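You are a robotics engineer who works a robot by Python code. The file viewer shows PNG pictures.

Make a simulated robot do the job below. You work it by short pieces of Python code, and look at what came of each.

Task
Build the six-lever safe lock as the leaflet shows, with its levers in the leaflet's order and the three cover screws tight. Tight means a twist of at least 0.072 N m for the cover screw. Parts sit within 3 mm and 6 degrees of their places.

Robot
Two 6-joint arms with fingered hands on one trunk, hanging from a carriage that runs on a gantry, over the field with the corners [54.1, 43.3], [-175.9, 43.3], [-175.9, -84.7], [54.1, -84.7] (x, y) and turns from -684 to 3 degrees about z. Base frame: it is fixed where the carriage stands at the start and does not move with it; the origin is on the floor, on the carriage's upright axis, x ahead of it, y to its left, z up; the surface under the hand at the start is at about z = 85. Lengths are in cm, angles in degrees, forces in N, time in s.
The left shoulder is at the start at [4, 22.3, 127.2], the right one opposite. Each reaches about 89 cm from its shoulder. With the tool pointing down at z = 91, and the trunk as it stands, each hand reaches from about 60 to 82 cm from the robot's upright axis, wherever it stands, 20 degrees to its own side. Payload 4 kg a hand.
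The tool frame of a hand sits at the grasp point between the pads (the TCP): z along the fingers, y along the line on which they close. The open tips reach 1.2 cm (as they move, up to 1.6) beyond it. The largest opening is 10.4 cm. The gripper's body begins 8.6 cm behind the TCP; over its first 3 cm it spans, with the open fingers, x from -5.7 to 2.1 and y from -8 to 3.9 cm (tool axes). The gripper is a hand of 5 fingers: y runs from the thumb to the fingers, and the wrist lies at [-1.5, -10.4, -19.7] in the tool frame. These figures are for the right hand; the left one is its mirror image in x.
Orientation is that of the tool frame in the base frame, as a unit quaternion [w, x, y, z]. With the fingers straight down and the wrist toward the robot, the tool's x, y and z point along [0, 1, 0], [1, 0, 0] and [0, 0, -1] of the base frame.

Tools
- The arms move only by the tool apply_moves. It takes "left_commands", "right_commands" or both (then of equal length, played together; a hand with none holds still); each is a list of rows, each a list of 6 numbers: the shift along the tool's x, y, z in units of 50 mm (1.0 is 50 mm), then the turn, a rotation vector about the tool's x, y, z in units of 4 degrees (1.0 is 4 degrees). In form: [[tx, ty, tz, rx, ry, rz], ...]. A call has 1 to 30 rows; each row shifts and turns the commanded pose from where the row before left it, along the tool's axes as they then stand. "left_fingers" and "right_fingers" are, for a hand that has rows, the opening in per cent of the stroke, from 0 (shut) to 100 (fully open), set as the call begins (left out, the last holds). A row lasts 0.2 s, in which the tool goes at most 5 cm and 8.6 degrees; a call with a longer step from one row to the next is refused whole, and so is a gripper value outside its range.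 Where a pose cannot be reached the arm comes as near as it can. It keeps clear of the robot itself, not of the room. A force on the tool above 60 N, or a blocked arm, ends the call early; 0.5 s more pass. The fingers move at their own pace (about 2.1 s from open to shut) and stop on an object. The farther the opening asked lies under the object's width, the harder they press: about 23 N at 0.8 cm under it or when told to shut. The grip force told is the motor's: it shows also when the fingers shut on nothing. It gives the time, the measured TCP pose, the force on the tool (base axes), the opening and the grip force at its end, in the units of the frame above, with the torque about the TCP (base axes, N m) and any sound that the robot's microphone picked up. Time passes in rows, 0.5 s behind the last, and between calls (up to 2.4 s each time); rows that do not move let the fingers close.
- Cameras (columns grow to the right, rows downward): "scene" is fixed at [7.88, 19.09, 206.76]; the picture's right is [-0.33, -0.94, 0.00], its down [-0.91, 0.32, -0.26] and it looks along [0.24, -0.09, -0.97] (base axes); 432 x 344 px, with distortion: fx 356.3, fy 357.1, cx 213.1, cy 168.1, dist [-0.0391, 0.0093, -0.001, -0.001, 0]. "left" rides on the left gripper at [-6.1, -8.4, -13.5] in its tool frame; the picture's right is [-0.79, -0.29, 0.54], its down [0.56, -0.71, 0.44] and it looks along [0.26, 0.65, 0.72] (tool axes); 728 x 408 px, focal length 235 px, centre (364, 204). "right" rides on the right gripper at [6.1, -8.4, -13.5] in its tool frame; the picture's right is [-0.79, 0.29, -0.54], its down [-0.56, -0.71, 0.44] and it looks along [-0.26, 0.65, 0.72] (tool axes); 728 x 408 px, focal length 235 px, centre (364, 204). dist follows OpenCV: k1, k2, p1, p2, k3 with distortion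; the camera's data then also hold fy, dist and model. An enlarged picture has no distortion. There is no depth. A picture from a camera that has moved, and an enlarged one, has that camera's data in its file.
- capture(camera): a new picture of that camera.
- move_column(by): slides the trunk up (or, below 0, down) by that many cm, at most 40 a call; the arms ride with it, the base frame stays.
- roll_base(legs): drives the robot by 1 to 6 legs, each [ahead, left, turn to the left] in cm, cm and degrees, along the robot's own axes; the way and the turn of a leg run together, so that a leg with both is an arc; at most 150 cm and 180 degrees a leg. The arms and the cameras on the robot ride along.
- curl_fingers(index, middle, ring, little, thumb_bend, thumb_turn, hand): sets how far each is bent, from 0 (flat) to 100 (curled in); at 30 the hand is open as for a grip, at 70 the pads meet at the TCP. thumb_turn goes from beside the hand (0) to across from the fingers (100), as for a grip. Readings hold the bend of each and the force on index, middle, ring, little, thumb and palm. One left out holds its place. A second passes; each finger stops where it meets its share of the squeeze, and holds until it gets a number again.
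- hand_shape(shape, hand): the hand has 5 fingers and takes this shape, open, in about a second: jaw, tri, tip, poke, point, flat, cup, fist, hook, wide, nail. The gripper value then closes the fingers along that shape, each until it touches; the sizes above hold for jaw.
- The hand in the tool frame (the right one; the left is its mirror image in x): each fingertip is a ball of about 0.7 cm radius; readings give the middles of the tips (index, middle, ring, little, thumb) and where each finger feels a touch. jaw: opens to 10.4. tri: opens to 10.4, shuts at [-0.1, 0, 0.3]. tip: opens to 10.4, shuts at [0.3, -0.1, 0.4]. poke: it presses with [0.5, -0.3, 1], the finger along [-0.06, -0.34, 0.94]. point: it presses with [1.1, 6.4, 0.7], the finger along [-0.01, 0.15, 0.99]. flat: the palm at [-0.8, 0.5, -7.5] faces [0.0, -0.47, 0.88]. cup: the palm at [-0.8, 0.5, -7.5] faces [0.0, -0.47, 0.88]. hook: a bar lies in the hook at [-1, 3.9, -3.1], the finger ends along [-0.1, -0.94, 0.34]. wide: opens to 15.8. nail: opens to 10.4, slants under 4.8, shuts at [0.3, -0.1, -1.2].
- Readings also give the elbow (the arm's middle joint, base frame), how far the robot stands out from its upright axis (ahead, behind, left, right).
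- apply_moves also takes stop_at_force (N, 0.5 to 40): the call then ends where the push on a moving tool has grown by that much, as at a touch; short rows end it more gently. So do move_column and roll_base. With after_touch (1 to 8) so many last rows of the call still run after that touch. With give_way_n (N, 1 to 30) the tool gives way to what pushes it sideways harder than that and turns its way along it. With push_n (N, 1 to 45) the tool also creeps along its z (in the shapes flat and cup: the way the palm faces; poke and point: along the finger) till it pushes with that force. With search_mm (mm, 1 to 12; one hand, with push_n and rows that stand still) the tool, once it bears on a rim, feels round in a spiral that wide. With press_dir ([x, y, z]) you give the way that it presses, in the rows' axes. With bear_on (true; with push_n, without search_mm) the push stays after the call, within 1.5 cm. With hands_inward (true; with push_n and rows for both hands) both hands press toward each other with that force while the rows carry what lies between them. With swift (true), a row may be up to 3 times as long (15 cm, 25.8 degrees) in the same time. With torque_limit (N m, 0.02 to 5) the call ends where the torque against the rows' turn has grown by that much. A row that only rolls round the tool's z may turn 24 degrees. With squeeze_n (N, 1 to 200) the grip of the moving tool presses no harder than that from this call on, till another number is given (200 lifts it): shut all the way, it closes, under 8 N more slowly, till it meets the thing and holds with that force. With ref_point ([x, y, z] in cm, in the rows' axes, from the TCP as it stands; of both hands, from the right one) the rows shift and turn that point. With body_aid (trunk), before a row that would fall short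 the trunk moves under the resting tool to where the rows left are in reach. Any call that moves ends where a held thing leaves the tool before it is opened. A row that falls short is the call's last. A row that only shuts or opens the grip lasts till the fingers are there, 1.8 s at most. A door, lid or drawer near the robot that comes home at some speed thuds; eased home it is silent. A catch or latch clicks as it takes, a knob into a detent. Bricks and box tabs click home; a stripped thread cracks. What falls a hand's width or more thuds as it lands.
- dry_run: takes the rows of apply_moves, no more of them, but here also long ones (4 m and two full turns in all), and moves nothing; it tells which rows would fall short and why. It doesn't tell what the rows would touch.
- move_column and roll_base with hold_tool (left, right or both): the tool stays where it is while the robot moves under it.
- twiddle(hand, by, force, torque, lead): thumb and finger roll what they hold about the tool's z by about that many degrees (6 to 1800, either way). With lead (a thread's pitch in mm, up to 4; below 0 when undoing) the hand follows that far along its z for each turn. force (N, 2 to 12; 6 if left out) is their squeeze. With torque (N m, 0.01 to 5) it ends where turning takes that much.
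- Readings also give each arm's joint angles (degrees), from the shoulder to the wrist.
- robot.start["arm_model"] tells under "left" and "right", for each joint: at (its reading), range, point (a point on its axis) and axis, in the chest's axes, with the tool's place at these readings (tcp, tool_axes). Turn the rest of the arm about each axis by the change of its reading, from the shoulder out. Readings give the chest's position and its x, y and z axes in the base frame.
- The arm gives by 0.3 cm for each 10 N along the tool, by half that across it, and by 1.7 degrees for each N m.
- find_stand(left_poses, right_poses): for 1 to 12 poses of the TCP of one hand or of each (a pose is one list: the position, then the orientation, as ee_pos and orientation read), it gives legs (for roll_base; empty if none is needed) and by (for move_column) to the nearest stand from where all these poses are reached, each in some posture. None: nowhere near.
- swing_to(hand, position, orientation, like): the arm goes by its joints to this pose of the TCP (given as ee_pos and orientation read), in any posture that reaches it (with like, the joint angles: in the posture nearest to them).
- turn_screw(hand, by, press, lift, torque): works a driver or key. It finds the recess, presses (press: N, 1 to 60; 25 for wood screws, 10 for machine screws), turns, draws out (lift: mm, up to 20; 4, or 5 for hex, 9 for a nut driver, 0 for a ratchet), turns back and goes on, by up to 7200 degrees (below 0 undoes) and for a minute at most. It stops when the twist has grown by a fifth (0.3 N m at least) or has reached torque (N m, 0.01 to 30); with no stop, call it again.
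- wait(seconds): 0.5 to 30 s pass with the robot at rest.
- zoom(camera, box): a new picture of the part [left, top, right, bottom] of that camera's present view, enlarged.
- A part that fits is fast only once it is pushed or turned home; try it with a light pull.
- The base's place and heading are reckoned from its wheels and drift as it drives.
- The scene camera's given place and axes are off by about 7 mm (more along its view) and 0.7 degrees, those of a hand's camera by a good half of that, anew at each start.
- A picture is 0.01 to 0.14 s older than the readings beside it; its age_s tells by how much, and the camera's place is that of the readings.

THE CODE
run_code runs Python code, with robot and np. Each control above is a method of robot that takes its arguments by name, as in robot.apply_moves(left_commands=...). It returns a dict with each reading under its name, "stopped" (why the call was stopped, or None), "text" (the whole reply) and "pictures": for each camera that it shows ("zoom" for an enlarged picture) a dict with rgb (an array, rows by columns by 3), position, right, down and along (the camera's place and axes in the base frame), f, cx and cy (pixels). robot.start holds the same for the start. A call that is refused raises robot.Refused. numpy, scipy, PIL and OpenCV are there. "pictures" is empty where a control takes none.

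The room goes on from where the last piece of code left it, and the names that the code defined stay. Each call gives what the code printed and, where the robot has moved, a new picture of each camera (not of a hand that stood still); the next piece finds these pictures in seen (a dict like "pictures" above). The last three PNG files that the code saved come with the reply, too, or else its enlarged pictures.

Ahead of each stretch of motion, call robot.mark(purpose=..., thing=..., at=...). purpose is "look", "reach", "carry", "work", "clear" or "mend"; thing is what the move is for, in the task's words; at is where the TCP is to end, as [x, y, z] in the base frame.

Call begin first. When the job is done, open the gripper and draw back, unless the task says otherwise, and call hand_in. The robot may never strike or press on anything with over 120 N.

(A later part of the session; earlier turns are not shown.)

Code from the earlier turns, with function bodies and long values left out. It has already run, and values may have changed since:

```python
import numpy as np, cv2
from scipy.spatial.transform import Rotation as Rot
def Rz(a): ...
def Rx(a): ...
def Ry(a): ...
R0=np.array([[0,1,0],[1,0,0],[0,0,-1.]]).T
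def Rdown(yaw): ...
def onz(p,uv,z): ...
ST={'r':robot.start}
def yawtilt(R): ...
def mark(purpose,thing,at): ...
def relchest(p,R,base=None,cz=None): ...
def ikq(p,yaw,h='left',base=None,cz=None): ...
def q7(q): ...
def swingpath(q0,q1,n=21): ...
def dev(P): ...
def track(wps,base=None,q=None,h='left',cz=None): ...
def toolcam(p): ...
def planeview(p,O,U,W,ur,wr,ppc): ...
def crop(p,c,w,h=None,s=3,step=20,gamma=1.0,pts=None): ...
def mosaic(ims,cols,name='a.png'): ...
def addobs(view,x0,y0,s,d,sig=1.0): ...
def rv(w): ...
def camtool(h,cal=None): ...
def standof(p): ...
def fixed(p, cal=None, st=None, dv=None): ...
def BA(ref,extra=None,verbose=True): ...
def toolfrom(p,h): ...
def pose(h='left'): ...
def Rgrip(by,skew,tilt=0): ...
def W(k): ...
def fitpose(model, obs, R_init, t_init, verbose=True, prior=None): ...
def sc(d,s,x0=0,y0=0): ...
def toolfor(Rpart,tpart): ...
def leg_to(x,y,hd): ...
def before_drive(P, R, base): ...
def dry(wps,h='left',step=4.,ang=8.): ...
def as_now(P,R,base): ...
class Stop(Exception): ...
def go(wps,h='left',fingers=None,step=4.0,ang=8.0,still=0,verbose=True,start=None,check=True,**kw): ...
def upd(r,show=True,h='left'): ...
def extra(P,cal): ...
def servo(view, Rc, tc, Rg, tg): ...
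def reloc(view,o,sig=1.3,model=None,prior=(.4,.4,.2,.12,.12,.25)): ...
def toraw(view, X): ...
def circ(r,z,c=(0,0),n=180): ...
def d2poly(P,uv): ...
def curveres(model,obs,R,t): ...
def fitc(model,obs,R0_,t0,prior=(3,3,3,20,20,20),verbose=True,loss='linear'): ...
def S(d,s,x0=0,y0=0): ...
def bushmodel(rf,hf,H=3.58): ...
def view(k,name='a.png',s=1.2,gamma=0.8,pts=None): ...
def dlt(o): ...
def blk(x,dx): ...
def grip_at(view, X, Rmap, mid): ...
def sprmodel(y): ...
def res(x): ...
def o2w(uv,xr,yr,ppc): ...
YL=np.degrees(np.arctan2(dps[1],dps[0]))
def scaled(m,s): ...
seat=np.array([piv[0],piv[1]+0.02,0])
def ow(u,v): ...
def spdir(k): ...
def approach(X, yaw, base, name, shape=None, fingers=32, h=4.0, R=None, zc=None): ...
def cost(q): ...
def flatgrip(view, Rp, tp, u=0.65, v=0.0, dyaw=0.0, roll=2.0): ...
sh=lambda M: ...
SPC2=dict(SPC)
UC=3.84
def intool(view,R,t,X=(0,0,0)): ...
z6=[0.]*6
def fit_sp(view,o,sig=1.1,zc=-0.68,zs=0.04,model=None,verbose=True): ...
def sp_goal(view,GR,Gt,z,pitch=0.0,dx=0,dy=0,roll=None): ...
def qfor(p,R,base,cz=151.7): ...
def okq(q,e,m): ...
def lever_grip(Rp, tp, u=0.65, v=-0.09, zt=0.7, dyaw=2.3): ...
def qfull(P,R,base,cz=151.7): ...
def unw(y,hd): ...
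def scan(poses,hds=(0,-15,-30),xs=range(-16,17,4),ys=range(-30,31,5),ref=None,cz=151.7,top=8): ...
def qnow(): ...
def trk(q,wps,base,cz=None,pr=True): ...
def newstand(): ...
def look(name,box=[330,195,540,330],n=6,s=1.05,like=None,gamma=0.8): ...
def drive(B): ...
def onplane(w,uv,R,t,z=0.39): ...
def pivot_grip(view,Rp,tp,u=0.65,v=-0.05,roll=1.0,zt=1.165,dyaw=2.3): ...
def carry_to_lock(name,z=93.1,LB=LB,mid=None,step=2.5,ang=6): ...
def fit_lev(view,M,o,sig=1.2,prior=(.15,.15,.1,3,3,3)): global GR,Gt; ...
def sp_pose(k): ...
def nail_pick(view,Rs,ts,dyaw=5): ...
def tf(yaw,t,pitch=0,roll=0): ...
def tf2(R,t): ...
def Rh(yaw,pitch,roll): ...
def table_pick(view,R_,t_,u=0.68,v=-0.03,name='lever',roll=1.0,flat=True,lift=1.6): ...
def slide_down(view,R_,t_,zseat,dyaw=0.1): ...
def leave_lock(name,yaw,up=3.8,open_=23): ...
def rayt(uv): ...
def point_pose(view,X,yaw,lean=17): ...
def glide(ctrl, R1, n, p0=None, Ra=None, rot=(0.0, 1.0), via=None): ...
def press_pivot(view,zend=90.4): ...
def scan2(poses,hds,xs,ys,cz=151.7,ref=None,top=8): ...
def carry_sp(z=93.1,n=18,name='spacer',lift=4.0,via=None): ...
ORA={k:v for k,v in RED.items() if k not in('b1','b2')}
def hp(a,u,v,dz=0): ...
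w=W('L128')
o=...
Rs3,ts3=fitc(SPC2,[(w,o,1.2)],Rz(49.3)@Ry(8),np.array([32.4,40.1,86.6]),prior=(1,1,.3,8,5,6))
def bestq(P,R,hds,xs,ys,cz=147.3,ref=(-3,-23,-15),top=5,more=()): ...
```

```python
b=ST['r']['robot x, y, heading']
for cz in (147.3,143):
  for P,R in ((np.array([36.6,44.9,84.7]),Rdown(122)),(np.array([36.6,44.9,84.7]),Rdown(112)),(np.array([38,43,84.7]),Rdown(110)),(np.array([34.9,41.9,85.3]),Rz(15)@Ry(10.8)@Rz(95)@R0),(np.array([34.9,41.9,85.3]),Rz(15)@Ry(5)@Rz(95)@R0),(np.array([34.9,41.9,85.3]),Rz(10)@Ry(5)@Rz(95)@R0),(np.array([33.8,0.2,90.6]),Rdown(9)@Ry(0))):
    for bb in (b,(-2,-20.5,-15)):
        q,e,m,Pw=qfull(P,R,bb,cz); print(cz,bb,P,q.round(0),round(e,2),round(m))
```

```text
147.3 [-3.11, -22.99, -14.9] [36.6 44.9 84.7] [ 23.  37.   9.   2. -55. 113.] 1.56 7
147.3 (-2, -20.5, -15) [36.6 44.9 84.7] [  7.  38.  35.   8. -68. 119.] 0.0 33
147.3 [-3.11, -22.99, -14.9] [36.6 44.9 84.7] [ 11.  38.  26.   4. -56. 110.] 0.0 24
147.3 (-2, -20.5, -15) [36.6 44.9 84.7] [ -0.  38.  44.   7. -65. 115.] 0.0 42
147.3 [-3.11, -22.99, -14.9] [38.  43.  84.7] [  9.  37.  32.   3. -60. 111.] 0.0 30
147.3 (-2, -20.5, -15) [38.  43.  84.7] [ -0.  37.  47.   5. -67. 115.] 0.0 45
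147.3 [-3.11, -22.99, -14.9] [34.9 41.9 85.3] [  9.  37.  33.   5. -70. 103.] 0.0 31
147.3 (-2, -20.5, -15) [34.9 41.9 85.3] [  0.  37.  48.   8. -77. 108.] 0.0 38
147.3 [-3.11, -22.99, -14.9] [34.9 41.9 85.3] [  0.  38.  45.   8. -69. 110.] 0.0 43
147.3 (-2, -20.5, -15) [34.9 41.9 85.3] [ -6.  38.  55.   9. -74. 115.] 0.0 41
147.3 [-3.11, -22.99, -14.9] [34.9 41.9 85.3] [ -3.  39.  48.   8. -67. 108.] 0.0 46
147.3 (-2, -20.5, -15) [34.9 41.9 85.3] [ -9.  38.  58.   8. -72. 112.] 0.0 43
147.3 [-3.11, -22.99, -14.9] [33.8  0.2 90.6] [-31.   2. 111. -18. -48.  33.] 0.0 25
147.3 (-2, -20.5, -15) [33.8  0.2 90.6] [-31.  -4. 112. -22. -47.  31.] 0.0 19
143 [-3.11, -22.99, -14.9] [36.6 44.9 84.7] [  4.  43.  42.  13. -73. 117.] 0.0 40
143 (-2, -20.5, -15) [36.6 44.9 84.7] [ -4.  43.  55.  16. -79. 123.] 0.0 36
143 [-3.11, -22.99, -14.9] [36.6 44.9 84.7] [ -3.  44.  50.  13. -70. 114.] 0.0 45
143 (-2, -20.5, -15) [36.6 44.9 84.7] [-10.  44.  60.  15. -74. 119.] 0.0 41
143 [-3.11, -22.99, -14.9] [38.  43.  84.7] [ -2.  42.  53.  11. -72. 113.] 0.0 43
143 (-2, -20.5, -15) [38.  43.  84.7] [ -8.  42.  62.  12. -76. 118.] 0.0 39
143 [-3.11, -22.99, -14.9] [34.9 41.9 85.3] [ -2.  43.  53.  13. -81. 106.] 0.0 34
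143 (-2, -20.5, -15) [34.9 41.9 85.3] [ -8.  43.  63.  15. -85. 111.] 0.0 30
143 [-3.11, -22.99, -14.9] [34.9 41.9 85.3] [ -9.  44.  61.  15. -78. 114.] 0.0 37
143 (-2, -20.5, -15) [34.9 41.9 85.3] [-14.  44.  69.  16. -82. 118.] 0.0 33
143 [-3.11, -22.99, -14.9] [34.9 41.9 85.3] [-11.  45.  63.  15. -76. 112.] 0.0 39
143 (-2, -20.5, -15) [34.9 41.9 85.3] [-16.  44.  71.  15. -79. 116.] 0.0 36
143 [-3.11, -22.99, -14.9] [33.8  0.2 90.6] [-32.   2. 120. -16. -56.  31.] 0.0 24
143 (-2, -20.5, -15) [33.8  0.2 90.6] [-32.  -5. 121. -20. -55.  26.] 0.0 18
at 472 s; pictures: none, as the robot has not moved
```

```python
p,R=pose(); Rg=Rdown(112)
X=Rs3@[6.8,0,0]+ts3; Pg=np.r_[X[:2],84.75]-Rg@[-0.35,-0.1,0]; print(Pg)
wps=glide([p+[0,1,3.0],[36,25,96],Pg+[0,-2,7.5],Pg+[0,0,6.3]],Rg,18,rot=(0.05,1))
trk(qnow(),wps,b)
mark('reach','spacer',Pg)
r=go(wps,ang=8.5)
if r['stopped']: raise Stop('stopped')
r=upd(robot.hand_shape(shape='nail',hand='left'))
r=go(glide([Pg+[0,0,4.5],Pg+[0,0,2.9]],Rg,6),fingers=40,ang=8.5,still=1); print(r['left_fingertips'],r['left_joint angles'])
look('L138',[310,170,520,330],n=5,s=1.1)
```

```text
[35.771 44.898 84.75 ]
q [-10.  48.  60.  18. -74. 117.] margin 16 J2min 30 err 0.00 ymax 38 maxstep 11
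t=477.2 stop=None pos=[35.76, 44.94, 91.17] ypr=[111.9  -0.4   0.2] F=[0.3, 0.2, 0.3] open=1.95 grip=0.1
  | stops so far: 1
t=478.1 stop=None pos=[35.77, 44.95, 91.18] ypr=[111.8  -0.4   0.2] F=[-0.9, -0.4, -0.6] open=9.47 grip=0.1
  | stops so far: 1
t=479.9 stop=None pos=[35.69, 44.81, 87.49] ypr=[112.    0.3  -0.2] F=[0.5, 1.3, -0.2] open=4.09 grip=0.2
  | stops so far: 1
[[-0.81, 2.73, -1.06], [1.08, -0.34, -4.71], [2.6, -0.68, -5.45], [4.17, -0.94, -6.25], [-0.17, -2.8, -1.25]] [-2.5, 42.6, 0.0, 47.0, 12.5, -66.9, 113.6]
at 480 s; pictures: scene, left, a.png
```

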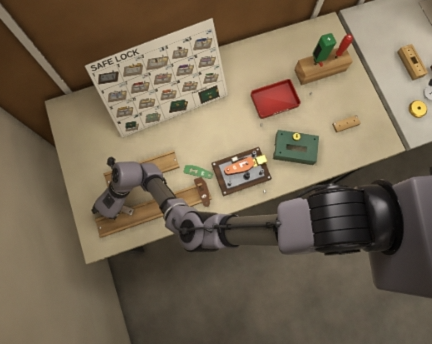

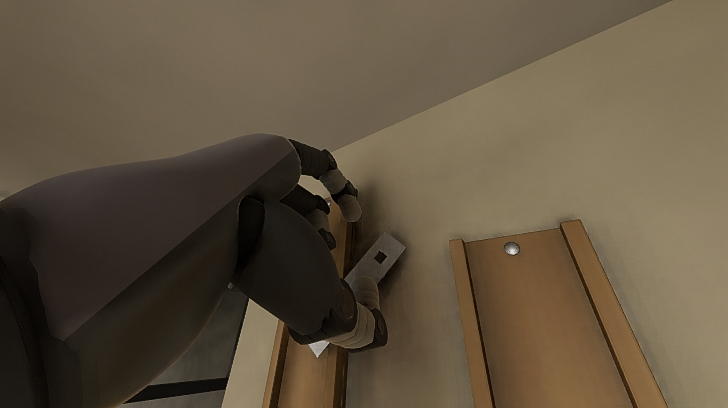

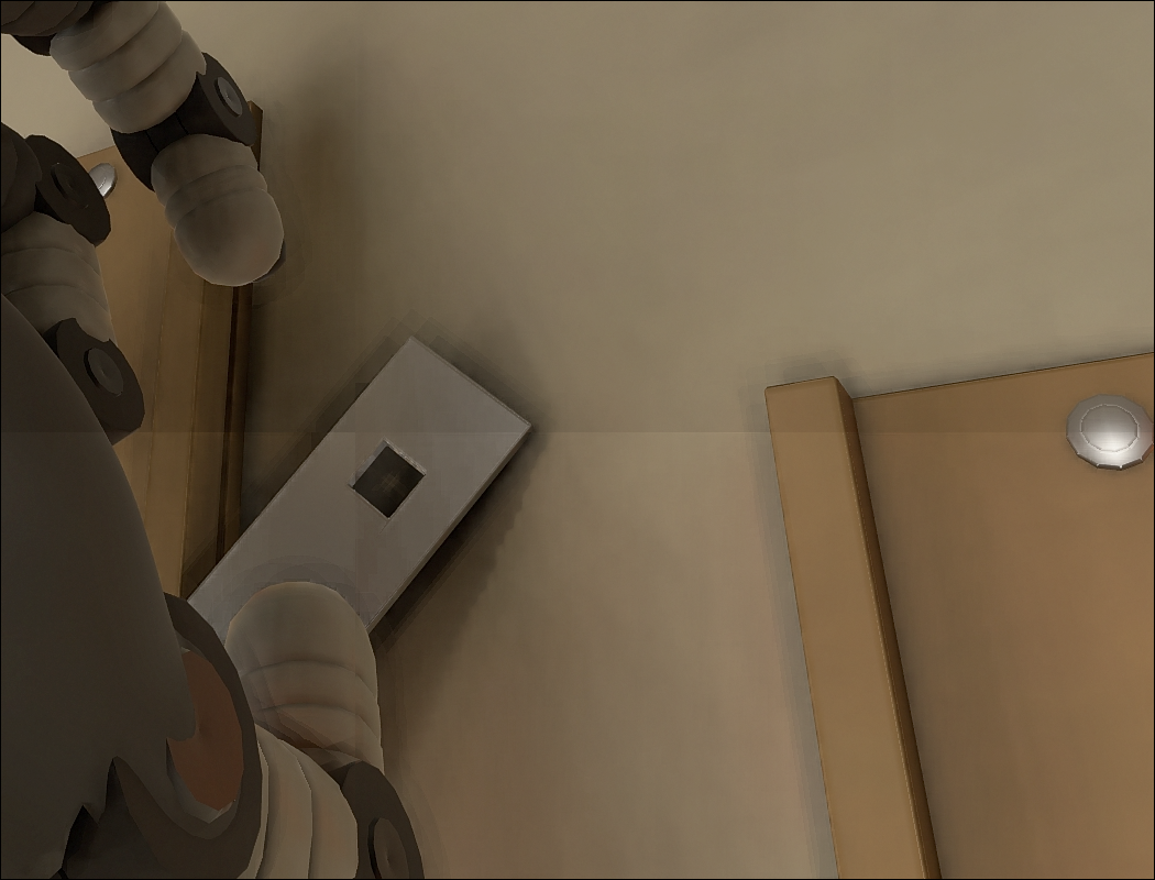

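```python
o=S({'b':(411,336),'d':(531,426),'q1':(351,484),'q2':(385,439),'q3':(426,472),'q4':(389,518),'far':[(187,600),(300,466)],'near':[(369,628),(450,527)]},1.1)
w=W('L138'); 
w0=dict(seen['left']); 
Rs,ts=fitc(SPC2,[(w,o,1.1),(w0,{'e':(317.5,358)},1.0)],Rs3,ts3,prior=(1,1,.3,8,3,4))
for X in ([UC,0,0],[8.55,1.1,0],[8.55,-1.1,0],[2.2,1.1,0],[0,-1.1,0]): print(X,(Rs@X+ts).round(2))
print(onplane(w,np.array([(236,290),(219,560),(203,290),(183,590),(765,388),(838,870)])/1.1,np.eye(3),np.zeros(3),86.45))
tips=np.array(ST['r']['left_fingertips'])
for i in (0,4): X=w['tp']+w['tR']@tips[i]; print(X.round(2),(Rs.T@(np.r_[X[:2],86.0]-ts)).round(2))
```

```text
t [32.179 40.076 87.413] ypr [51.66  12.998 10.934] rms 1.92 max 5.0 sd [0.07 0.03 0.1  0.76 1.02 0.51]
[3.84, 0, 0] [34.5  43.01 86.55]
[8.55, 1.1, 0] [36.53 47.32 85.69]
[8.55, -1.1, 0] [38.16 45.9  85.29]
[2.2, 1.1, 0] [32.69 42.46 87.12]
[0, -1.1, 0] [33.   39.37 87.21]
[[33.89 48.45 86.45]
 [33.88 44.33 86.45]
 [33.24 48.6  86.45]
 [33.29 43.98 86.45]
 [41.46 45.47 86.45]
 [41.44 40.59 86.45]]
[35.55 47.78 88.69] [8.25 2.18 0.04]
[37.03 42.42 88.88] [ 5.04 -2.37  0.17]
at 480 s; pictures: none, as the robot has not moved
```

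```python
Rs,ts=fitc(SPC2,[(w,o,1.1)],Rs3,ts3,prior=(1,1,.3,8,1.5,2))
for X in ([UC,0,0],[8.55,1.1,0],[8.55,-1.1,0],[3.4,1.1,0],[1.0,-1.1,0]): print(X,(Rs@X+ts).round(2))
look('L139',[280,300,400,400],n=5,s=1.5)
for z in (86.4,86.7): print(onplane(w,np.array([(203,290),(183,590),(765,388),(838,870),(833,377),(925,870)])/1.1,np.eye(3),np.zeros(3),z))
```

```text
t [31.714 40.35  86.624] ypr [49.495  9.821 13.529] rms 0.97 max 2.6 sd [0.09 0.05 0.16 1.11 1.   0.64]
[3.84, 0, 0] [34.17 43.23 85.97]
[8.55, 1.1, 0] [36.4  47.48 85.42]
[8.55, -1.1, 0] [37.97 46.03 84.91]
[3.4, 1.1, 0] [33.11 43.63 86.3 ]
[1.0, -1.1, 0] [33.14 40.37 86.2 ]
[[33.21 48.63 86.4 ]
 [33.25 44.   86.4 ]
 [41.45 45.49 86.4 ]
 [41.43 40.6  86.4 ]
 [42.2  45.48 86.4 ]
 [42.2  40.6  86.4 ]]
[[33.44 48.45 86.7 ]
 [33.48 43.91 86.7 ]
 [41.52 45.37 86.7 ]
 [41.49 40.58 86.7 ]
 [42.25 45.37 86.7 ]
 [42.25 40.59 86.7 ]]
at 480 s; pictures: a.png
```

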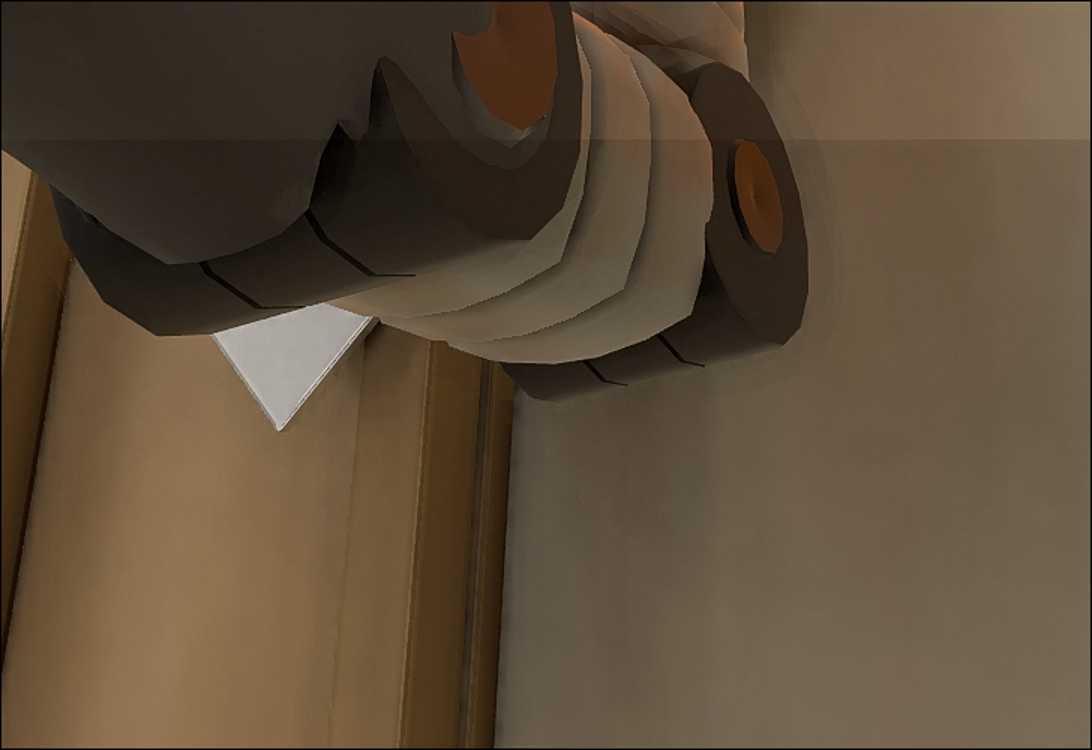

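```python
w2=W('L139')
Rs,ts=fitc(SPC2,[(w,o,1.1),(w2,S({'e':(279,430),'near':[(372,318)]},1.5),1.1)],Rs3,ts3,prior=(1,1,.5,8,2,2))
for X in ([UC,0,0],[8.55,1.1,0],[8.55,-1.1,0],[3.4,1.1,0],[1.0,-1.1,0]): print(X,(Rs@X+ts).round(2))
print(onplane(w2,np.array([(431,345),(403,740),(362,345),(330,740)])/1.5,np.eye(3),np.zeros(3),86.55))
for i in (0,4): X=w['tp']+w['tR']@tips[i]; print(X.round(2),(Rs.T@(np.r_[X[:2],86.0]-ts)).round(2))
```

```text
t [31.956 40.211 87.085] ypr [50.477 11.751 11.489] rms 1.15 max 3.4 sd [0.03 0.01 0.04 0.53 0.96 0.39]
[3.84, 0, 0] [34.35 43.11 86.3 ]
[8.55, 1.1, 0] [36.48 47.39 85.56]
[8.55, -1.1, 0] [38.09 45.95 85.13]
[3.4, 1.1, 0] [33.27 43.5  86.61]
[1.0, -1.1, 0] [33.38 40.25 86.67]
[[33.31 39.49 86.55]
 [33.33 36.75 86.55]
 [32.52 39.46 86.55]
 [32.56 36.66 86.55]]
[35.55 47.78 88.69] [8.18 2.12 0.17]
[37.03 42.42 88.88] [ 5.05 -2.47  0.44]
at 480 s; pictures: none, as the robot has not moved
```

```python
C=(Rs@[2.1,0,0]+ts); print(C); TI=np.array([-0.81,2.73,-1.26]); Rg=Rdown(112)
def ip(th,u,v,z=86.2):
    X=np.r_[(C+Rz(th)@[(u-2.1)*0.98,v,0])[:2],z]; P,R=grip_at('L138',X,Rg,TI); return P,R
A=[ip(50.5,7.6,2.2,87.0),ip(50.5,7.6,2.2)]
Bp=[ip(50.5,7.6,1.74),ip(44,7.45,1.74),ip(37,7.3,1.74),ip(30,7.15,1.74),ip(23,7.0,1.74),ip(16.5,6.9,1.74)]
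Rq=Rz(16.5)@Ry(10.5); comq=np.r_[(C+Rz(16.5)@[1.74*.98,0,0])[:2],86.25]
Pe,Re=grip_at('L138',comq,Rz(16.5)@Ry(8)@Rx(1.5)@Rz(95)@R0,[-0.08,-0.1,-0.7])
Bq=[ip(16.5,6.7,2.2,86.25),(Pe,Re)]
for P,_ in A+Bp+Bq: print(P.round(2))
trk(qnow(),A+Bp+Bq,b)
mark('work','spacer',Bp[-1][0])
r=go([(A[0][0],Rg,0.6),(A[1][0],Rg,0.27)],stop_at_force=2.5); print(r['left_finger forces'])
if not r['stopped']:
    r=go([(P,R,0.33) for P,R in Bp],stop_at_force=3); print(r['left_finger forces'])
look('L140',[310,170,520,330],n=5,s=1.1)
```

```text
[33.264 41.797 86.658]
[35.27 44.52 85.74]
[35.27 44.52 84.94]
[35.62 44.23 84.94]
[36.1  43.86 84.94]
[36.56 43.42 84.94]
[36.95 42.94 84.94]
[37.28 42.44 84.94]
[37.55 41.97 84.94]
[37.23 42.35 84.99]
[34.69 42.34 85.57]
q [  5.  38.  38.   5. -70. 108.] margin 35 J2min 37 err 0.00 ymax 37 maxstep 5
t=481.7 stop=None pos=[35.31, 44.21, 84.97] ypr=[112.    0.3  -0.2] F=[-0.7, 0.6, -0.1] open=4.09 grip=0.0
  | stops so far: 1
[0.1, 0.0, 0.0, 0.2, 0.1, 0.0]
t=484.6 stop=None pos=[37.57, 41.94, 84.89] ypr=[112.    0.3  -0.2] F=[-0.1, 0.3, 0.2] open=4.09 grip=0.1
  | stops so far: 1
[0.1, 0.0, 0.0, 0.1, 0.0, 0.0]
at 485 s; pictures: scene, left, a.png
```

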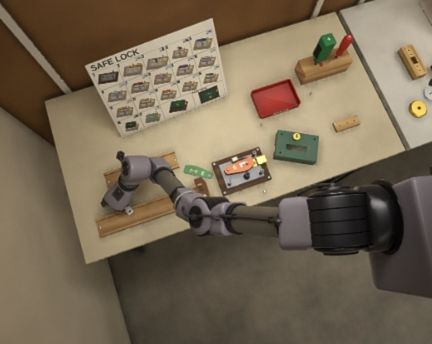

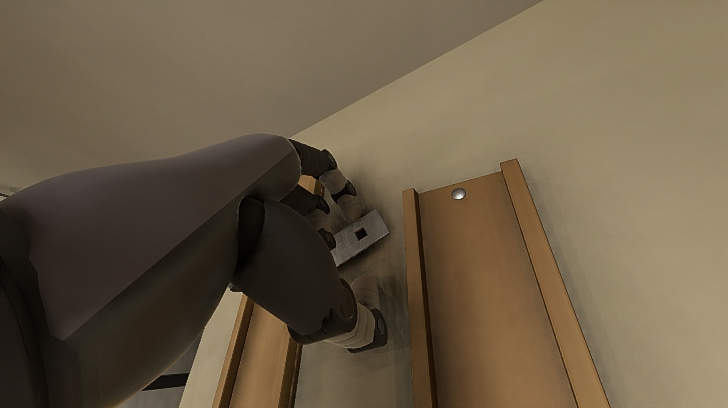

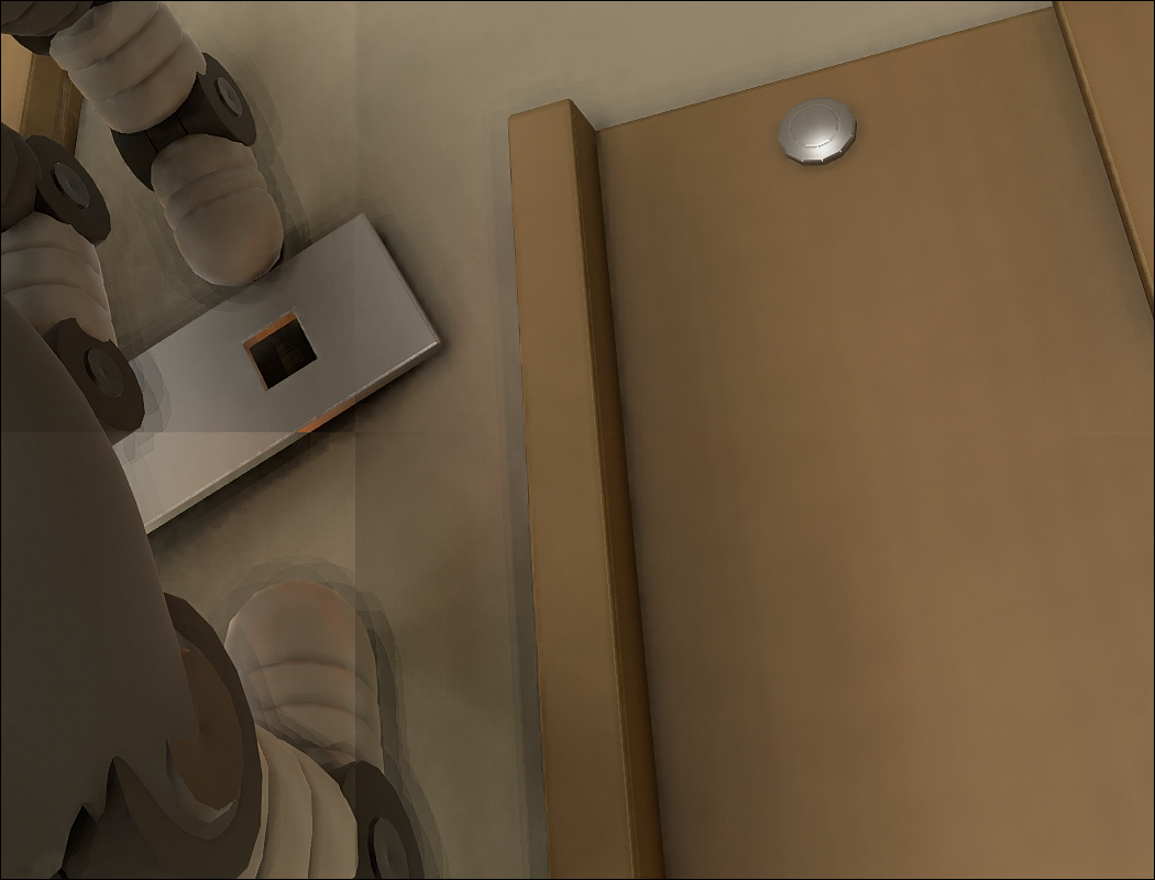

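```python
o=S({'b':(361,213),'d':(440,342),'q1':(242,344),'q2':(294,307),'q3':(319,357),'q4':(268,391),'far':[(131,361),(220,303)],'near':[(146,525),(250,461),(350,399)]},1.1)
w=W('L140'); Rs,ts=fitc(SPC2,[(w,o,1.1)],Rz(16.5)@Ry(10.5)@Rx(3),C-Rz(16.5)@Ry(10.5)@[2.1,0,0],prior=(1,1,.2,8,1.5,2))
for X in ([UC,0,0],[8.55,1.1,0],[8.55,-1.1,0],[2.4,1.1,0],[1.7,-1.1,0]): print(X,(Rs@X+ts).round(2))
com=Rs@[UC,0,0]+ts; ypr=Rot.from_matrix(Rs).as_euler('ZYX',degrees=True)
Rq=Rz(ypr[0])@Ry(ypr[1]-1.5)@Rx(ypr[2]*0.7)
Pe,Re=grip_at('L140',com,Rq@Rz(96)@R0,[-0.08,-0.15,-0.84]); print(Pe,yawtilt(Re))
p,R=pose(); wps=[(p+[-0.15,0.55,0.1],R,0.6),(Pe,Re,0.6)]
trk(qnow(),wps,b)
```

```text
t [31.774 40.396 86.628] ypr [27.525  9.372  6.109] rms 0.80 max 1.7 sd [0.06 0.06 0.1  0.78 0.77 0.46]
[3.84, 0, 0] [35.13 42.15 86.  ]
[8.55, 1.1, 0] [38.77 45.27 85.35]
[8.55, -1.1, 0] [39.74 43.32 85.12]
[2.4, 1.1, 0] [33.38 42.47 86.35]
[1.7, -1.1, 0] [33.75 40.19 86.24]
[34.856 42.231 85.197] [122.905  -5.035   7.411]
q [ 27.  35.   5.  -5. -62. 114.] margin 3 J2min 35 err 0.56 ymax 35 maxstep 24
at 485 s; pictures: none, as the robot has not moved
```

```python
C=Rs@[0.9,0,0]+ts
def ip2(th,u,v,z=86.15):
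    X=np.r_[(C+Rz(th)@[(u-0.9)*0.985,v,0])[:2],z]; return grip_at('L140',X,Rdown(112),TI)
Xi=w['tp']+w['tR']@TI; print('index in spacer',Rs.T@(Xi-ts))
vi=(Rz(-ypr[0])@(Xi-C))[1]; ui=(Rz(-ypr[0])@(Xi-C))[0]/0.985+0.9; print(ui,vi)
Bp=[ip2(22.5,ui,vi),ip2(17,ui-0.1,vi)]
comq=np.r_[(C+Rz(17)@[2.94*.985,0,0])[:2],86.02]
Pe,Re=grip_at('L140',comq,Rz(17)@Ry(7.5)@Rx(2)@Rz(95)@R0,[-0.08,-0.1,-0.7])
wps=[(P,R,0.35) for P,R in Bp]+[(*ip2(17,ui-0.5,vi+0.5,86.25),0.6),(Pe,Re,0.6)]
for x in wps: print(x[0].round(2))
trk(qnow(),wps,b); mark('reach','spacer',Pe)
r=go(wps,ang=2.5,stop_at_force=3); print(r['left_finger forces'])
look('L141',[310,170,520,330],n=5,s=1.1)
```

```text
index in spacer [6.917 1.529 0.661]
7.062787166128434 1.449986770255457
[37.89 41.63 84.89]
[38.12 41.1  84.89]
[37.6  41.47 84.99]
[35.13 41.71 85.34]
q [  6.  37.  38.   4. -71. 109.] margin 36 J2min 36 err 0.00 ymax 35 maxstep 5
t=487.3 stop=None pos=[35.04, 41.71, 85.2] ypr=[111.9  -2.7   7.2] F=[-1.1, -0.3, 0.1] open=4.09 grip=0.2
  | stops so far: 1
[0.1, 0.0, 0.1, 0.0, 0.0, 0.0]
at 487 s; pictures: scene, left, a.png
```

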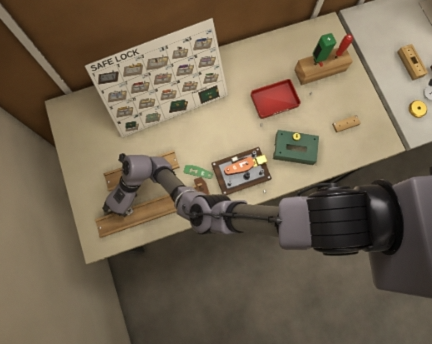

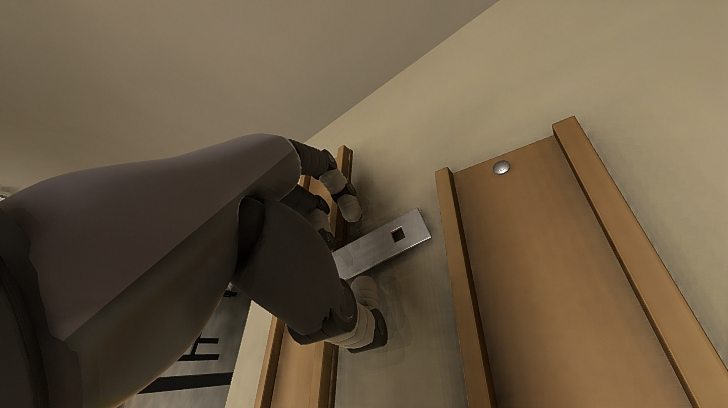

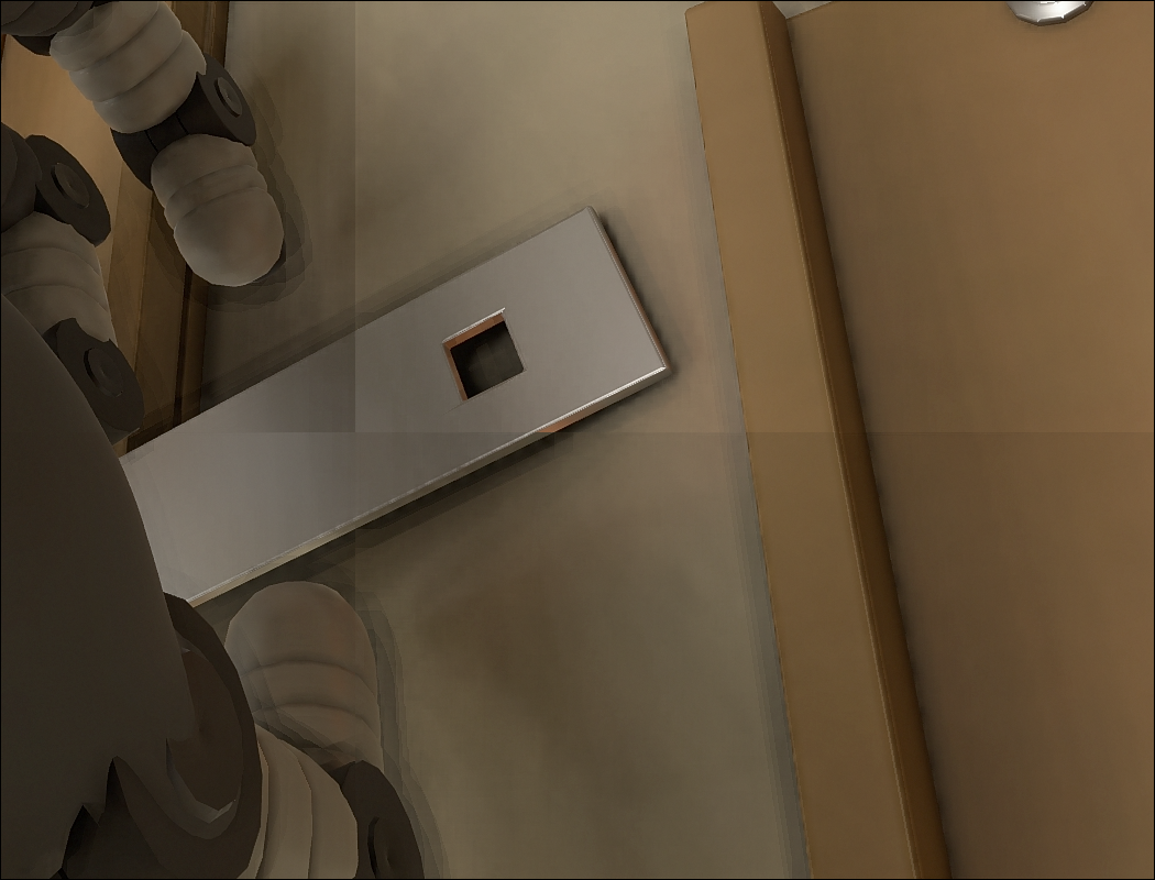

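```python
o=S({'b':(590,206),'d':(667,367),'q1':(442,342),'q2':(503,308),'q3':(524,371),'q4':(463,402),'far':[(120,458),(240,392),(360,329),(480,265)],'near':[(188,598),(320,534),(450,471),(580,408)]},1.1)
w=W('L141'); Rs,ts=fitc(SPC2,[(w,o,1.1)],Rz(17)@Ry(9)@Rx(3),comq-Rz(17)@Ry(9)@[UC,0,0],prior=(1,1,.4,8,3,3))
t,R_=intool('L141',Rs,ts,[UC,0,0]); print(t,Rot.from_matrix(R0@R_).as_euler('ZYX',degrees=True))
for X in ([UC,0,0],[8.55,1.1,0],[8.55,-1.1,0],[2.0,1.1,0],[1.4,-1.1,0]): print(X,(Rs@X+ts).round(2))
```

```text
t [31.835 40.349 86.473] ypr [17.349  8.921  1.432] rms 0.76 max 2.0 sd [0.04 0.05 0.09 0.69 0.63 0.4 ]
[-0.213 -0.312 -0.801] [-94.825   1.271  -0.8  ]
[3.84, 0, 0] [35.46 41.48 85.88]
[8.55, 1.1, 0] [39.57 43.92 85.17]
[8.55, -1.1, 0] [40.22 41.82 85.12]
[2.0, 1.1, 0] [33.4  41.99 86.19]
[1.4, -1.1, 0] [33.48 39.71 86.23]
at 487 s; pictures: none, as the robot has not moved
```

```python
r=upd(robot.apply_moves(left_commands=[[-0.02,-0.015,0.006,0,0,0]]*2+[z6]*7,left_fingers=0,squeeze_n=5)); print(r['left_fingertips'],r['left_finger forces'])
if not(1.2<r['left_opening']<2.3): raise Stop('odd opening')
p,R=pose(); mark('carry','spacer',[33.7,0.3,92])
r=go([(p+[0,0,0.5],R,0.25),(p+[0,0,2.4],R,0.7)],still=1); print(r['left_fingertips'],r['left_finger forces'])
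look('L142')
```

```text
t=489.5 stop=None pos=[35.35, 41.57, 85.28] ypr=[111.9  -2.7   7.2] F=[0.29, 0.01, 1.39] open=1.5 grip=4.8
  | left_touch: [[-0.67, 0.73, -0.81], -, -, -, [0.05, -1.41, -0.75]]
  | stops so far: 1
[[-0.62, 1.09, -1.25], [0.97, -0.27, -5.46], [2.7, -0.66, -6.28], [4.14, -0.89, -6.66], [-0.07, -1.85, -1.28]] [6.4, 0.0, 0.1, 0.0, 7.2, 0.0]
t=491.0 stop=None pos=[35.49, 41.6, 87.61] ypr=[111.9  -2.7   7.2] F=[0.4, -0.2, -0.4] open=1.44 grip=5.3
  | left_touch: [[-0.8, 0.7, -0.66], -, -, -, [0.11, -1.31, -0.64]]
  | stops so far: 1
[[-0.62, 1.09, -1.25], [0.89, -0.2, -5.65], [2.74, -0.54, -6.37], [4.38, -0.79, -6.86], [-0.07, -1.85, -1.28]] [7.9, 0.0, 0.0, 0.0, 7.0, 0.0]
at 491 s; pictures: scene, left, a.png
```

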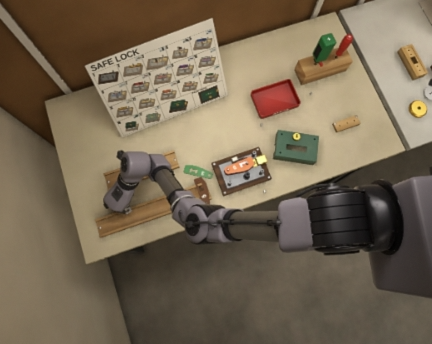

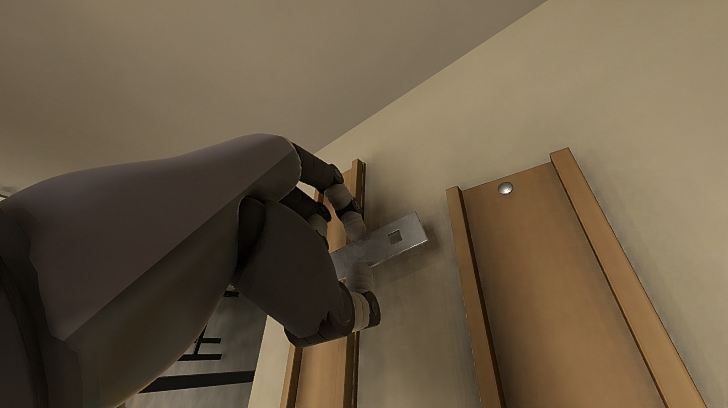

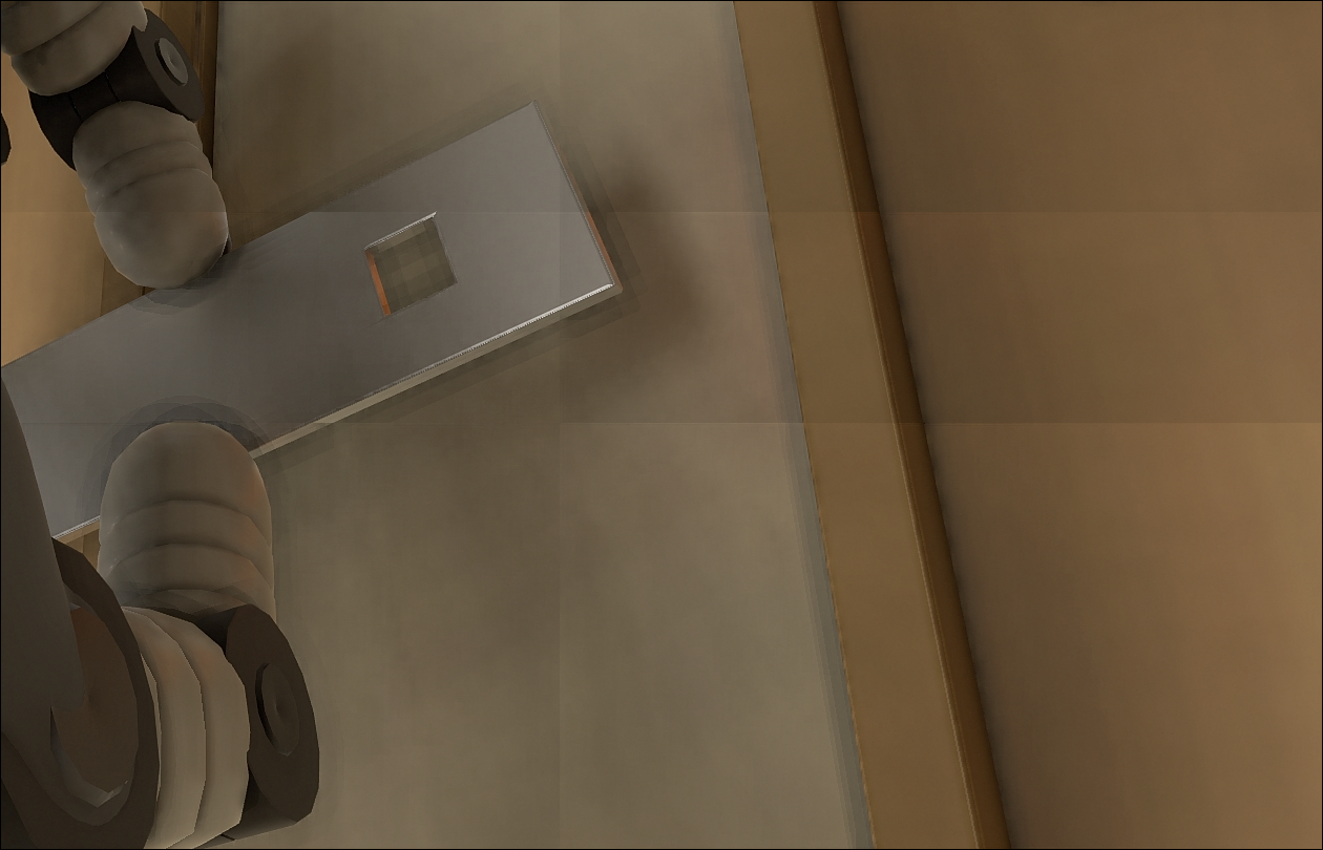

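```python
o=S({'b':(533,100),'d':(614,284),'q1':(365,249),'q2':(436,212),'q3':(457,283),'q4':(385,318),'far':[(3,366),(100,316),(280,226),(420,156)],'near':[(54,537),(265,443),(400,382),(520,326)]},1.05)
GR,Gt=fit_sp('L142',o,zs=0.08)
Rt=Rz(YL)@GR.T; Pt=np.array([seat[0],seat[1],93.0])-Rt@Gt; p,R=pose(); print(Pt,yawtilt(Rt))
wps=glide([p+[0,-1,3.5],[35.5,22,93],Pt+[0.3,7,0.6],Pt],Rt,28,rot=(0.0,0.92))
trk(qnow(),wps,b)
for P,R1,_ in wps[::3]:
    Rl=R1@GR; tl=P+R1@Gt; print(P.round(1),yawtilt(R1).round(0),'tail',(Rl@[8.6,0,0]+tl).round(1),'head',(Rl@[-.9,0,0]+tl).round(1))
mark('carry','spacer',Pt)
r=go(wps,ang=8.5); print(r['left_fingertips'],r['left_finger forces'])
look('L143',[320,175,560,400],n=5,s=1.0)
```

```text
L142 com in tool [ 0.07 -0.16 -0.62] ypr [-95.8   2.3  -0.4] rms 0.94
[33.886  0.219 92.384] [ 5.873 -0.135 -2.304]
q [-32.   5. 116. -11. -49.  30.] margin 28 J2min 5 err 0.00 ymax 34 maxstep 6
[35.5 41.7 87.5] [110.  -3.   7.] tail [40.1 42.7 87.4] head [31.  40.3 89. ]
[35.5 40.8 88.4] [102.  -2.   7.] tail [40.2 41.2 88.3] head [30.9 40.1 89.8]
[35.4 38.1 89.6] [90. -1.  6.] tail [40.1 37.4 89.5] head [30.8 38.4 90.9]
[35.4 32.8 90.8] [75.  0.  5.] tail [39.7 30.9 90.9] head [30.9 34.3 92. ]
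[35.2 25.5 91.8] [58.  1.  3.] tail [38.8 22.5 92. ] head [31.3 28.3 92.9]
[34.8 17.6 92.4] [42.  1.  1.] tail [37.5 13.7 92.8] head [31.9 21.3 93.4]
[34.5 10.4 92.7] [27.  1. -0.] tail [36.   6.  93.1] head [32.6 14.9 93.5]
[34.2  5.1 92.6] [15.  0. -1.] tail [34.7  0.4 93.2] head [33.2  9.8 93.3]
[34.   1.8 92.5] [ 7. -0. -2.] tail [33.9 -2.9 93.1] head [33.7  6.6 93.1]
[33.9  0.2 92.4] [ 6. -0. -2.] tail [33.7 -4.5 93. ] head [33.7  5.  93. ]
t=497.1 stop=None pos=[33.56, 0.1, 92.52] ypr=[ 5.8 -0.3 -2.4] F=[0.1, -0.7, 0.6] open=1.43 grip=5.0
  | left_touch: [[-0.78, 0.68, -0.51], -, -, -, [0.1, -1.35, -0.78]]
  | stops so far: 1
[[-0.62, 1.09, -1.25], [0.89, -0.2, -5.65], [2.74, -0.54, -6.37], [4.38, -0.79, -6.86], [-0.07, -1.85, -1.28]] [9.4, 0.0, 0.0, 0.0, 8.5, 0.0]
at 497 s; pictures: scene, left, a.png
```

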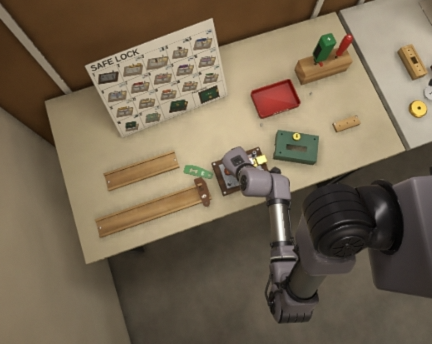

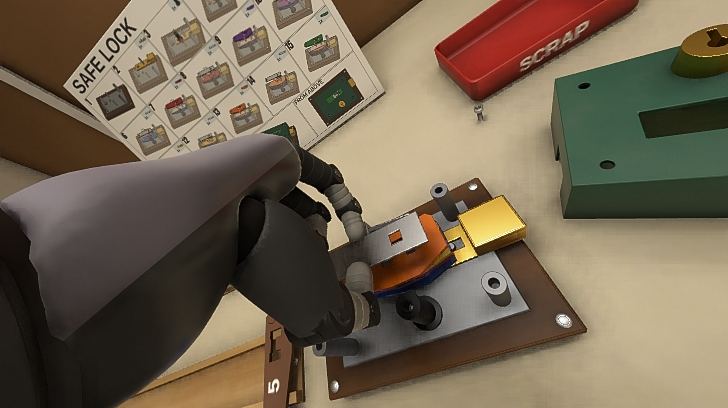

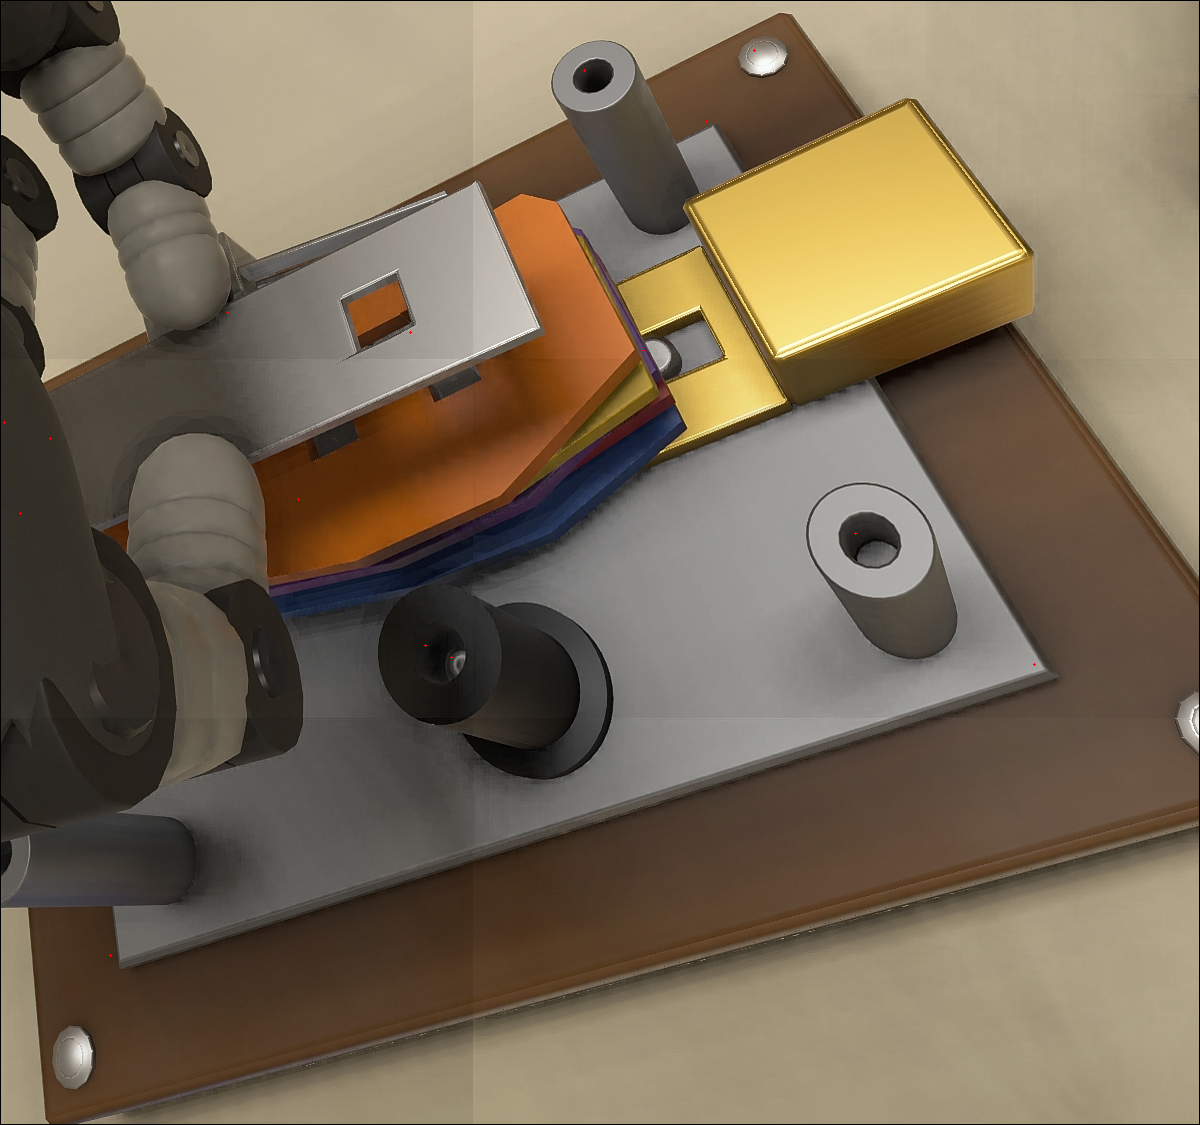

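```python
reloc('L143',S({'bushtop':(440,656),'PN':(870,540),'PF':(594,75),'cNL':(120,963),'cFR':(716,126),'wFR':(763,56),'wNL':(73,1057),'cNR':(1049,671)},1.0))
w=W('L143')
for k,uv,z in (('o t1',(523,194),90.84),('o t2',(560,202),90.84),('o t3',(635,348),90.84),('o b2',(500,496),90.84),('y t3',(657,388),90.27),('r t3',(671,396),89.12),('b t3',(682,420),88.55)): print(k,np.ravel(onz(w,uv,z)).round(2))
o=S({'b':(479,181),'d':(542,328),'q1':(339,296),'q2':(399,269),'q3':(416,324),'q4':(357,352),'far':[(46,393),(140,347),(280,278),(400,219)],'near':[(92,527),(262,450),(380,399),(480,355)]},1.0)
GR,Gt=fit_sp('L143',o,zs=0.08)
Pn,Rn=sp_goal('L143',GR,Gt,92.15); print(Pn-pose()[0],yawtilt(Rn))
```

```text
reloc L143 [ 0.109  0.087  0.104  0.038  0.011 -0.084] px [3.  1.5 1.4 1.1 0.4 1.4 1.7 1. ]
o t1 [35.63 -4.57 90.84]
o t2 [35.23 -5.   90.84]
o t3 [32.77 -5.05 90.84]
o b2 [31.66 -2.66 90.84]
y t3 [32.38 -5.03 90.27]
r t3 [32.64 -5.07 89.12]
b t3 [32.47 -5.02 88.55]
L143 com in tool [ 0.02 -0.24 -0.72] ypr [-96.1   2.7  -1.5] rms 0.99
now [33.51  4.13 93.3 ] [-90.4   0.5  -1. ]
[ 0.228 -0.003 -1.111] [ 6.187 -0.234 -2.751]
at 497 s; pictures: none, as the robot has not moved
```

```python
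r=go([(Pn+[0,0,0.45],Rn,0.35),(Pn,Rn,0.25)],ang=2,stop_at_force=2.5); print(r['left_finger forces'])
look('L144',[320,175,560,400],n=5,s=1.0,like='L143')
```

```text
t=498.2 stop=None pos=[33.71, 0.21, 91.27] ypr=[ 5.7 -0.  -2.6] F=[0.0, -0.2, 0.4] open=1.43 grip=4.9
  | left_touch: [[-0.82, 0.7, -0.62], -, -, -, [0.17, -1.43, -0.66]]
  | stops so far: 1
[9.7, 0.0, 0.0, 0.0, 8.6, 0.0]
at 498 s; pictures: scene, left, a.png
```

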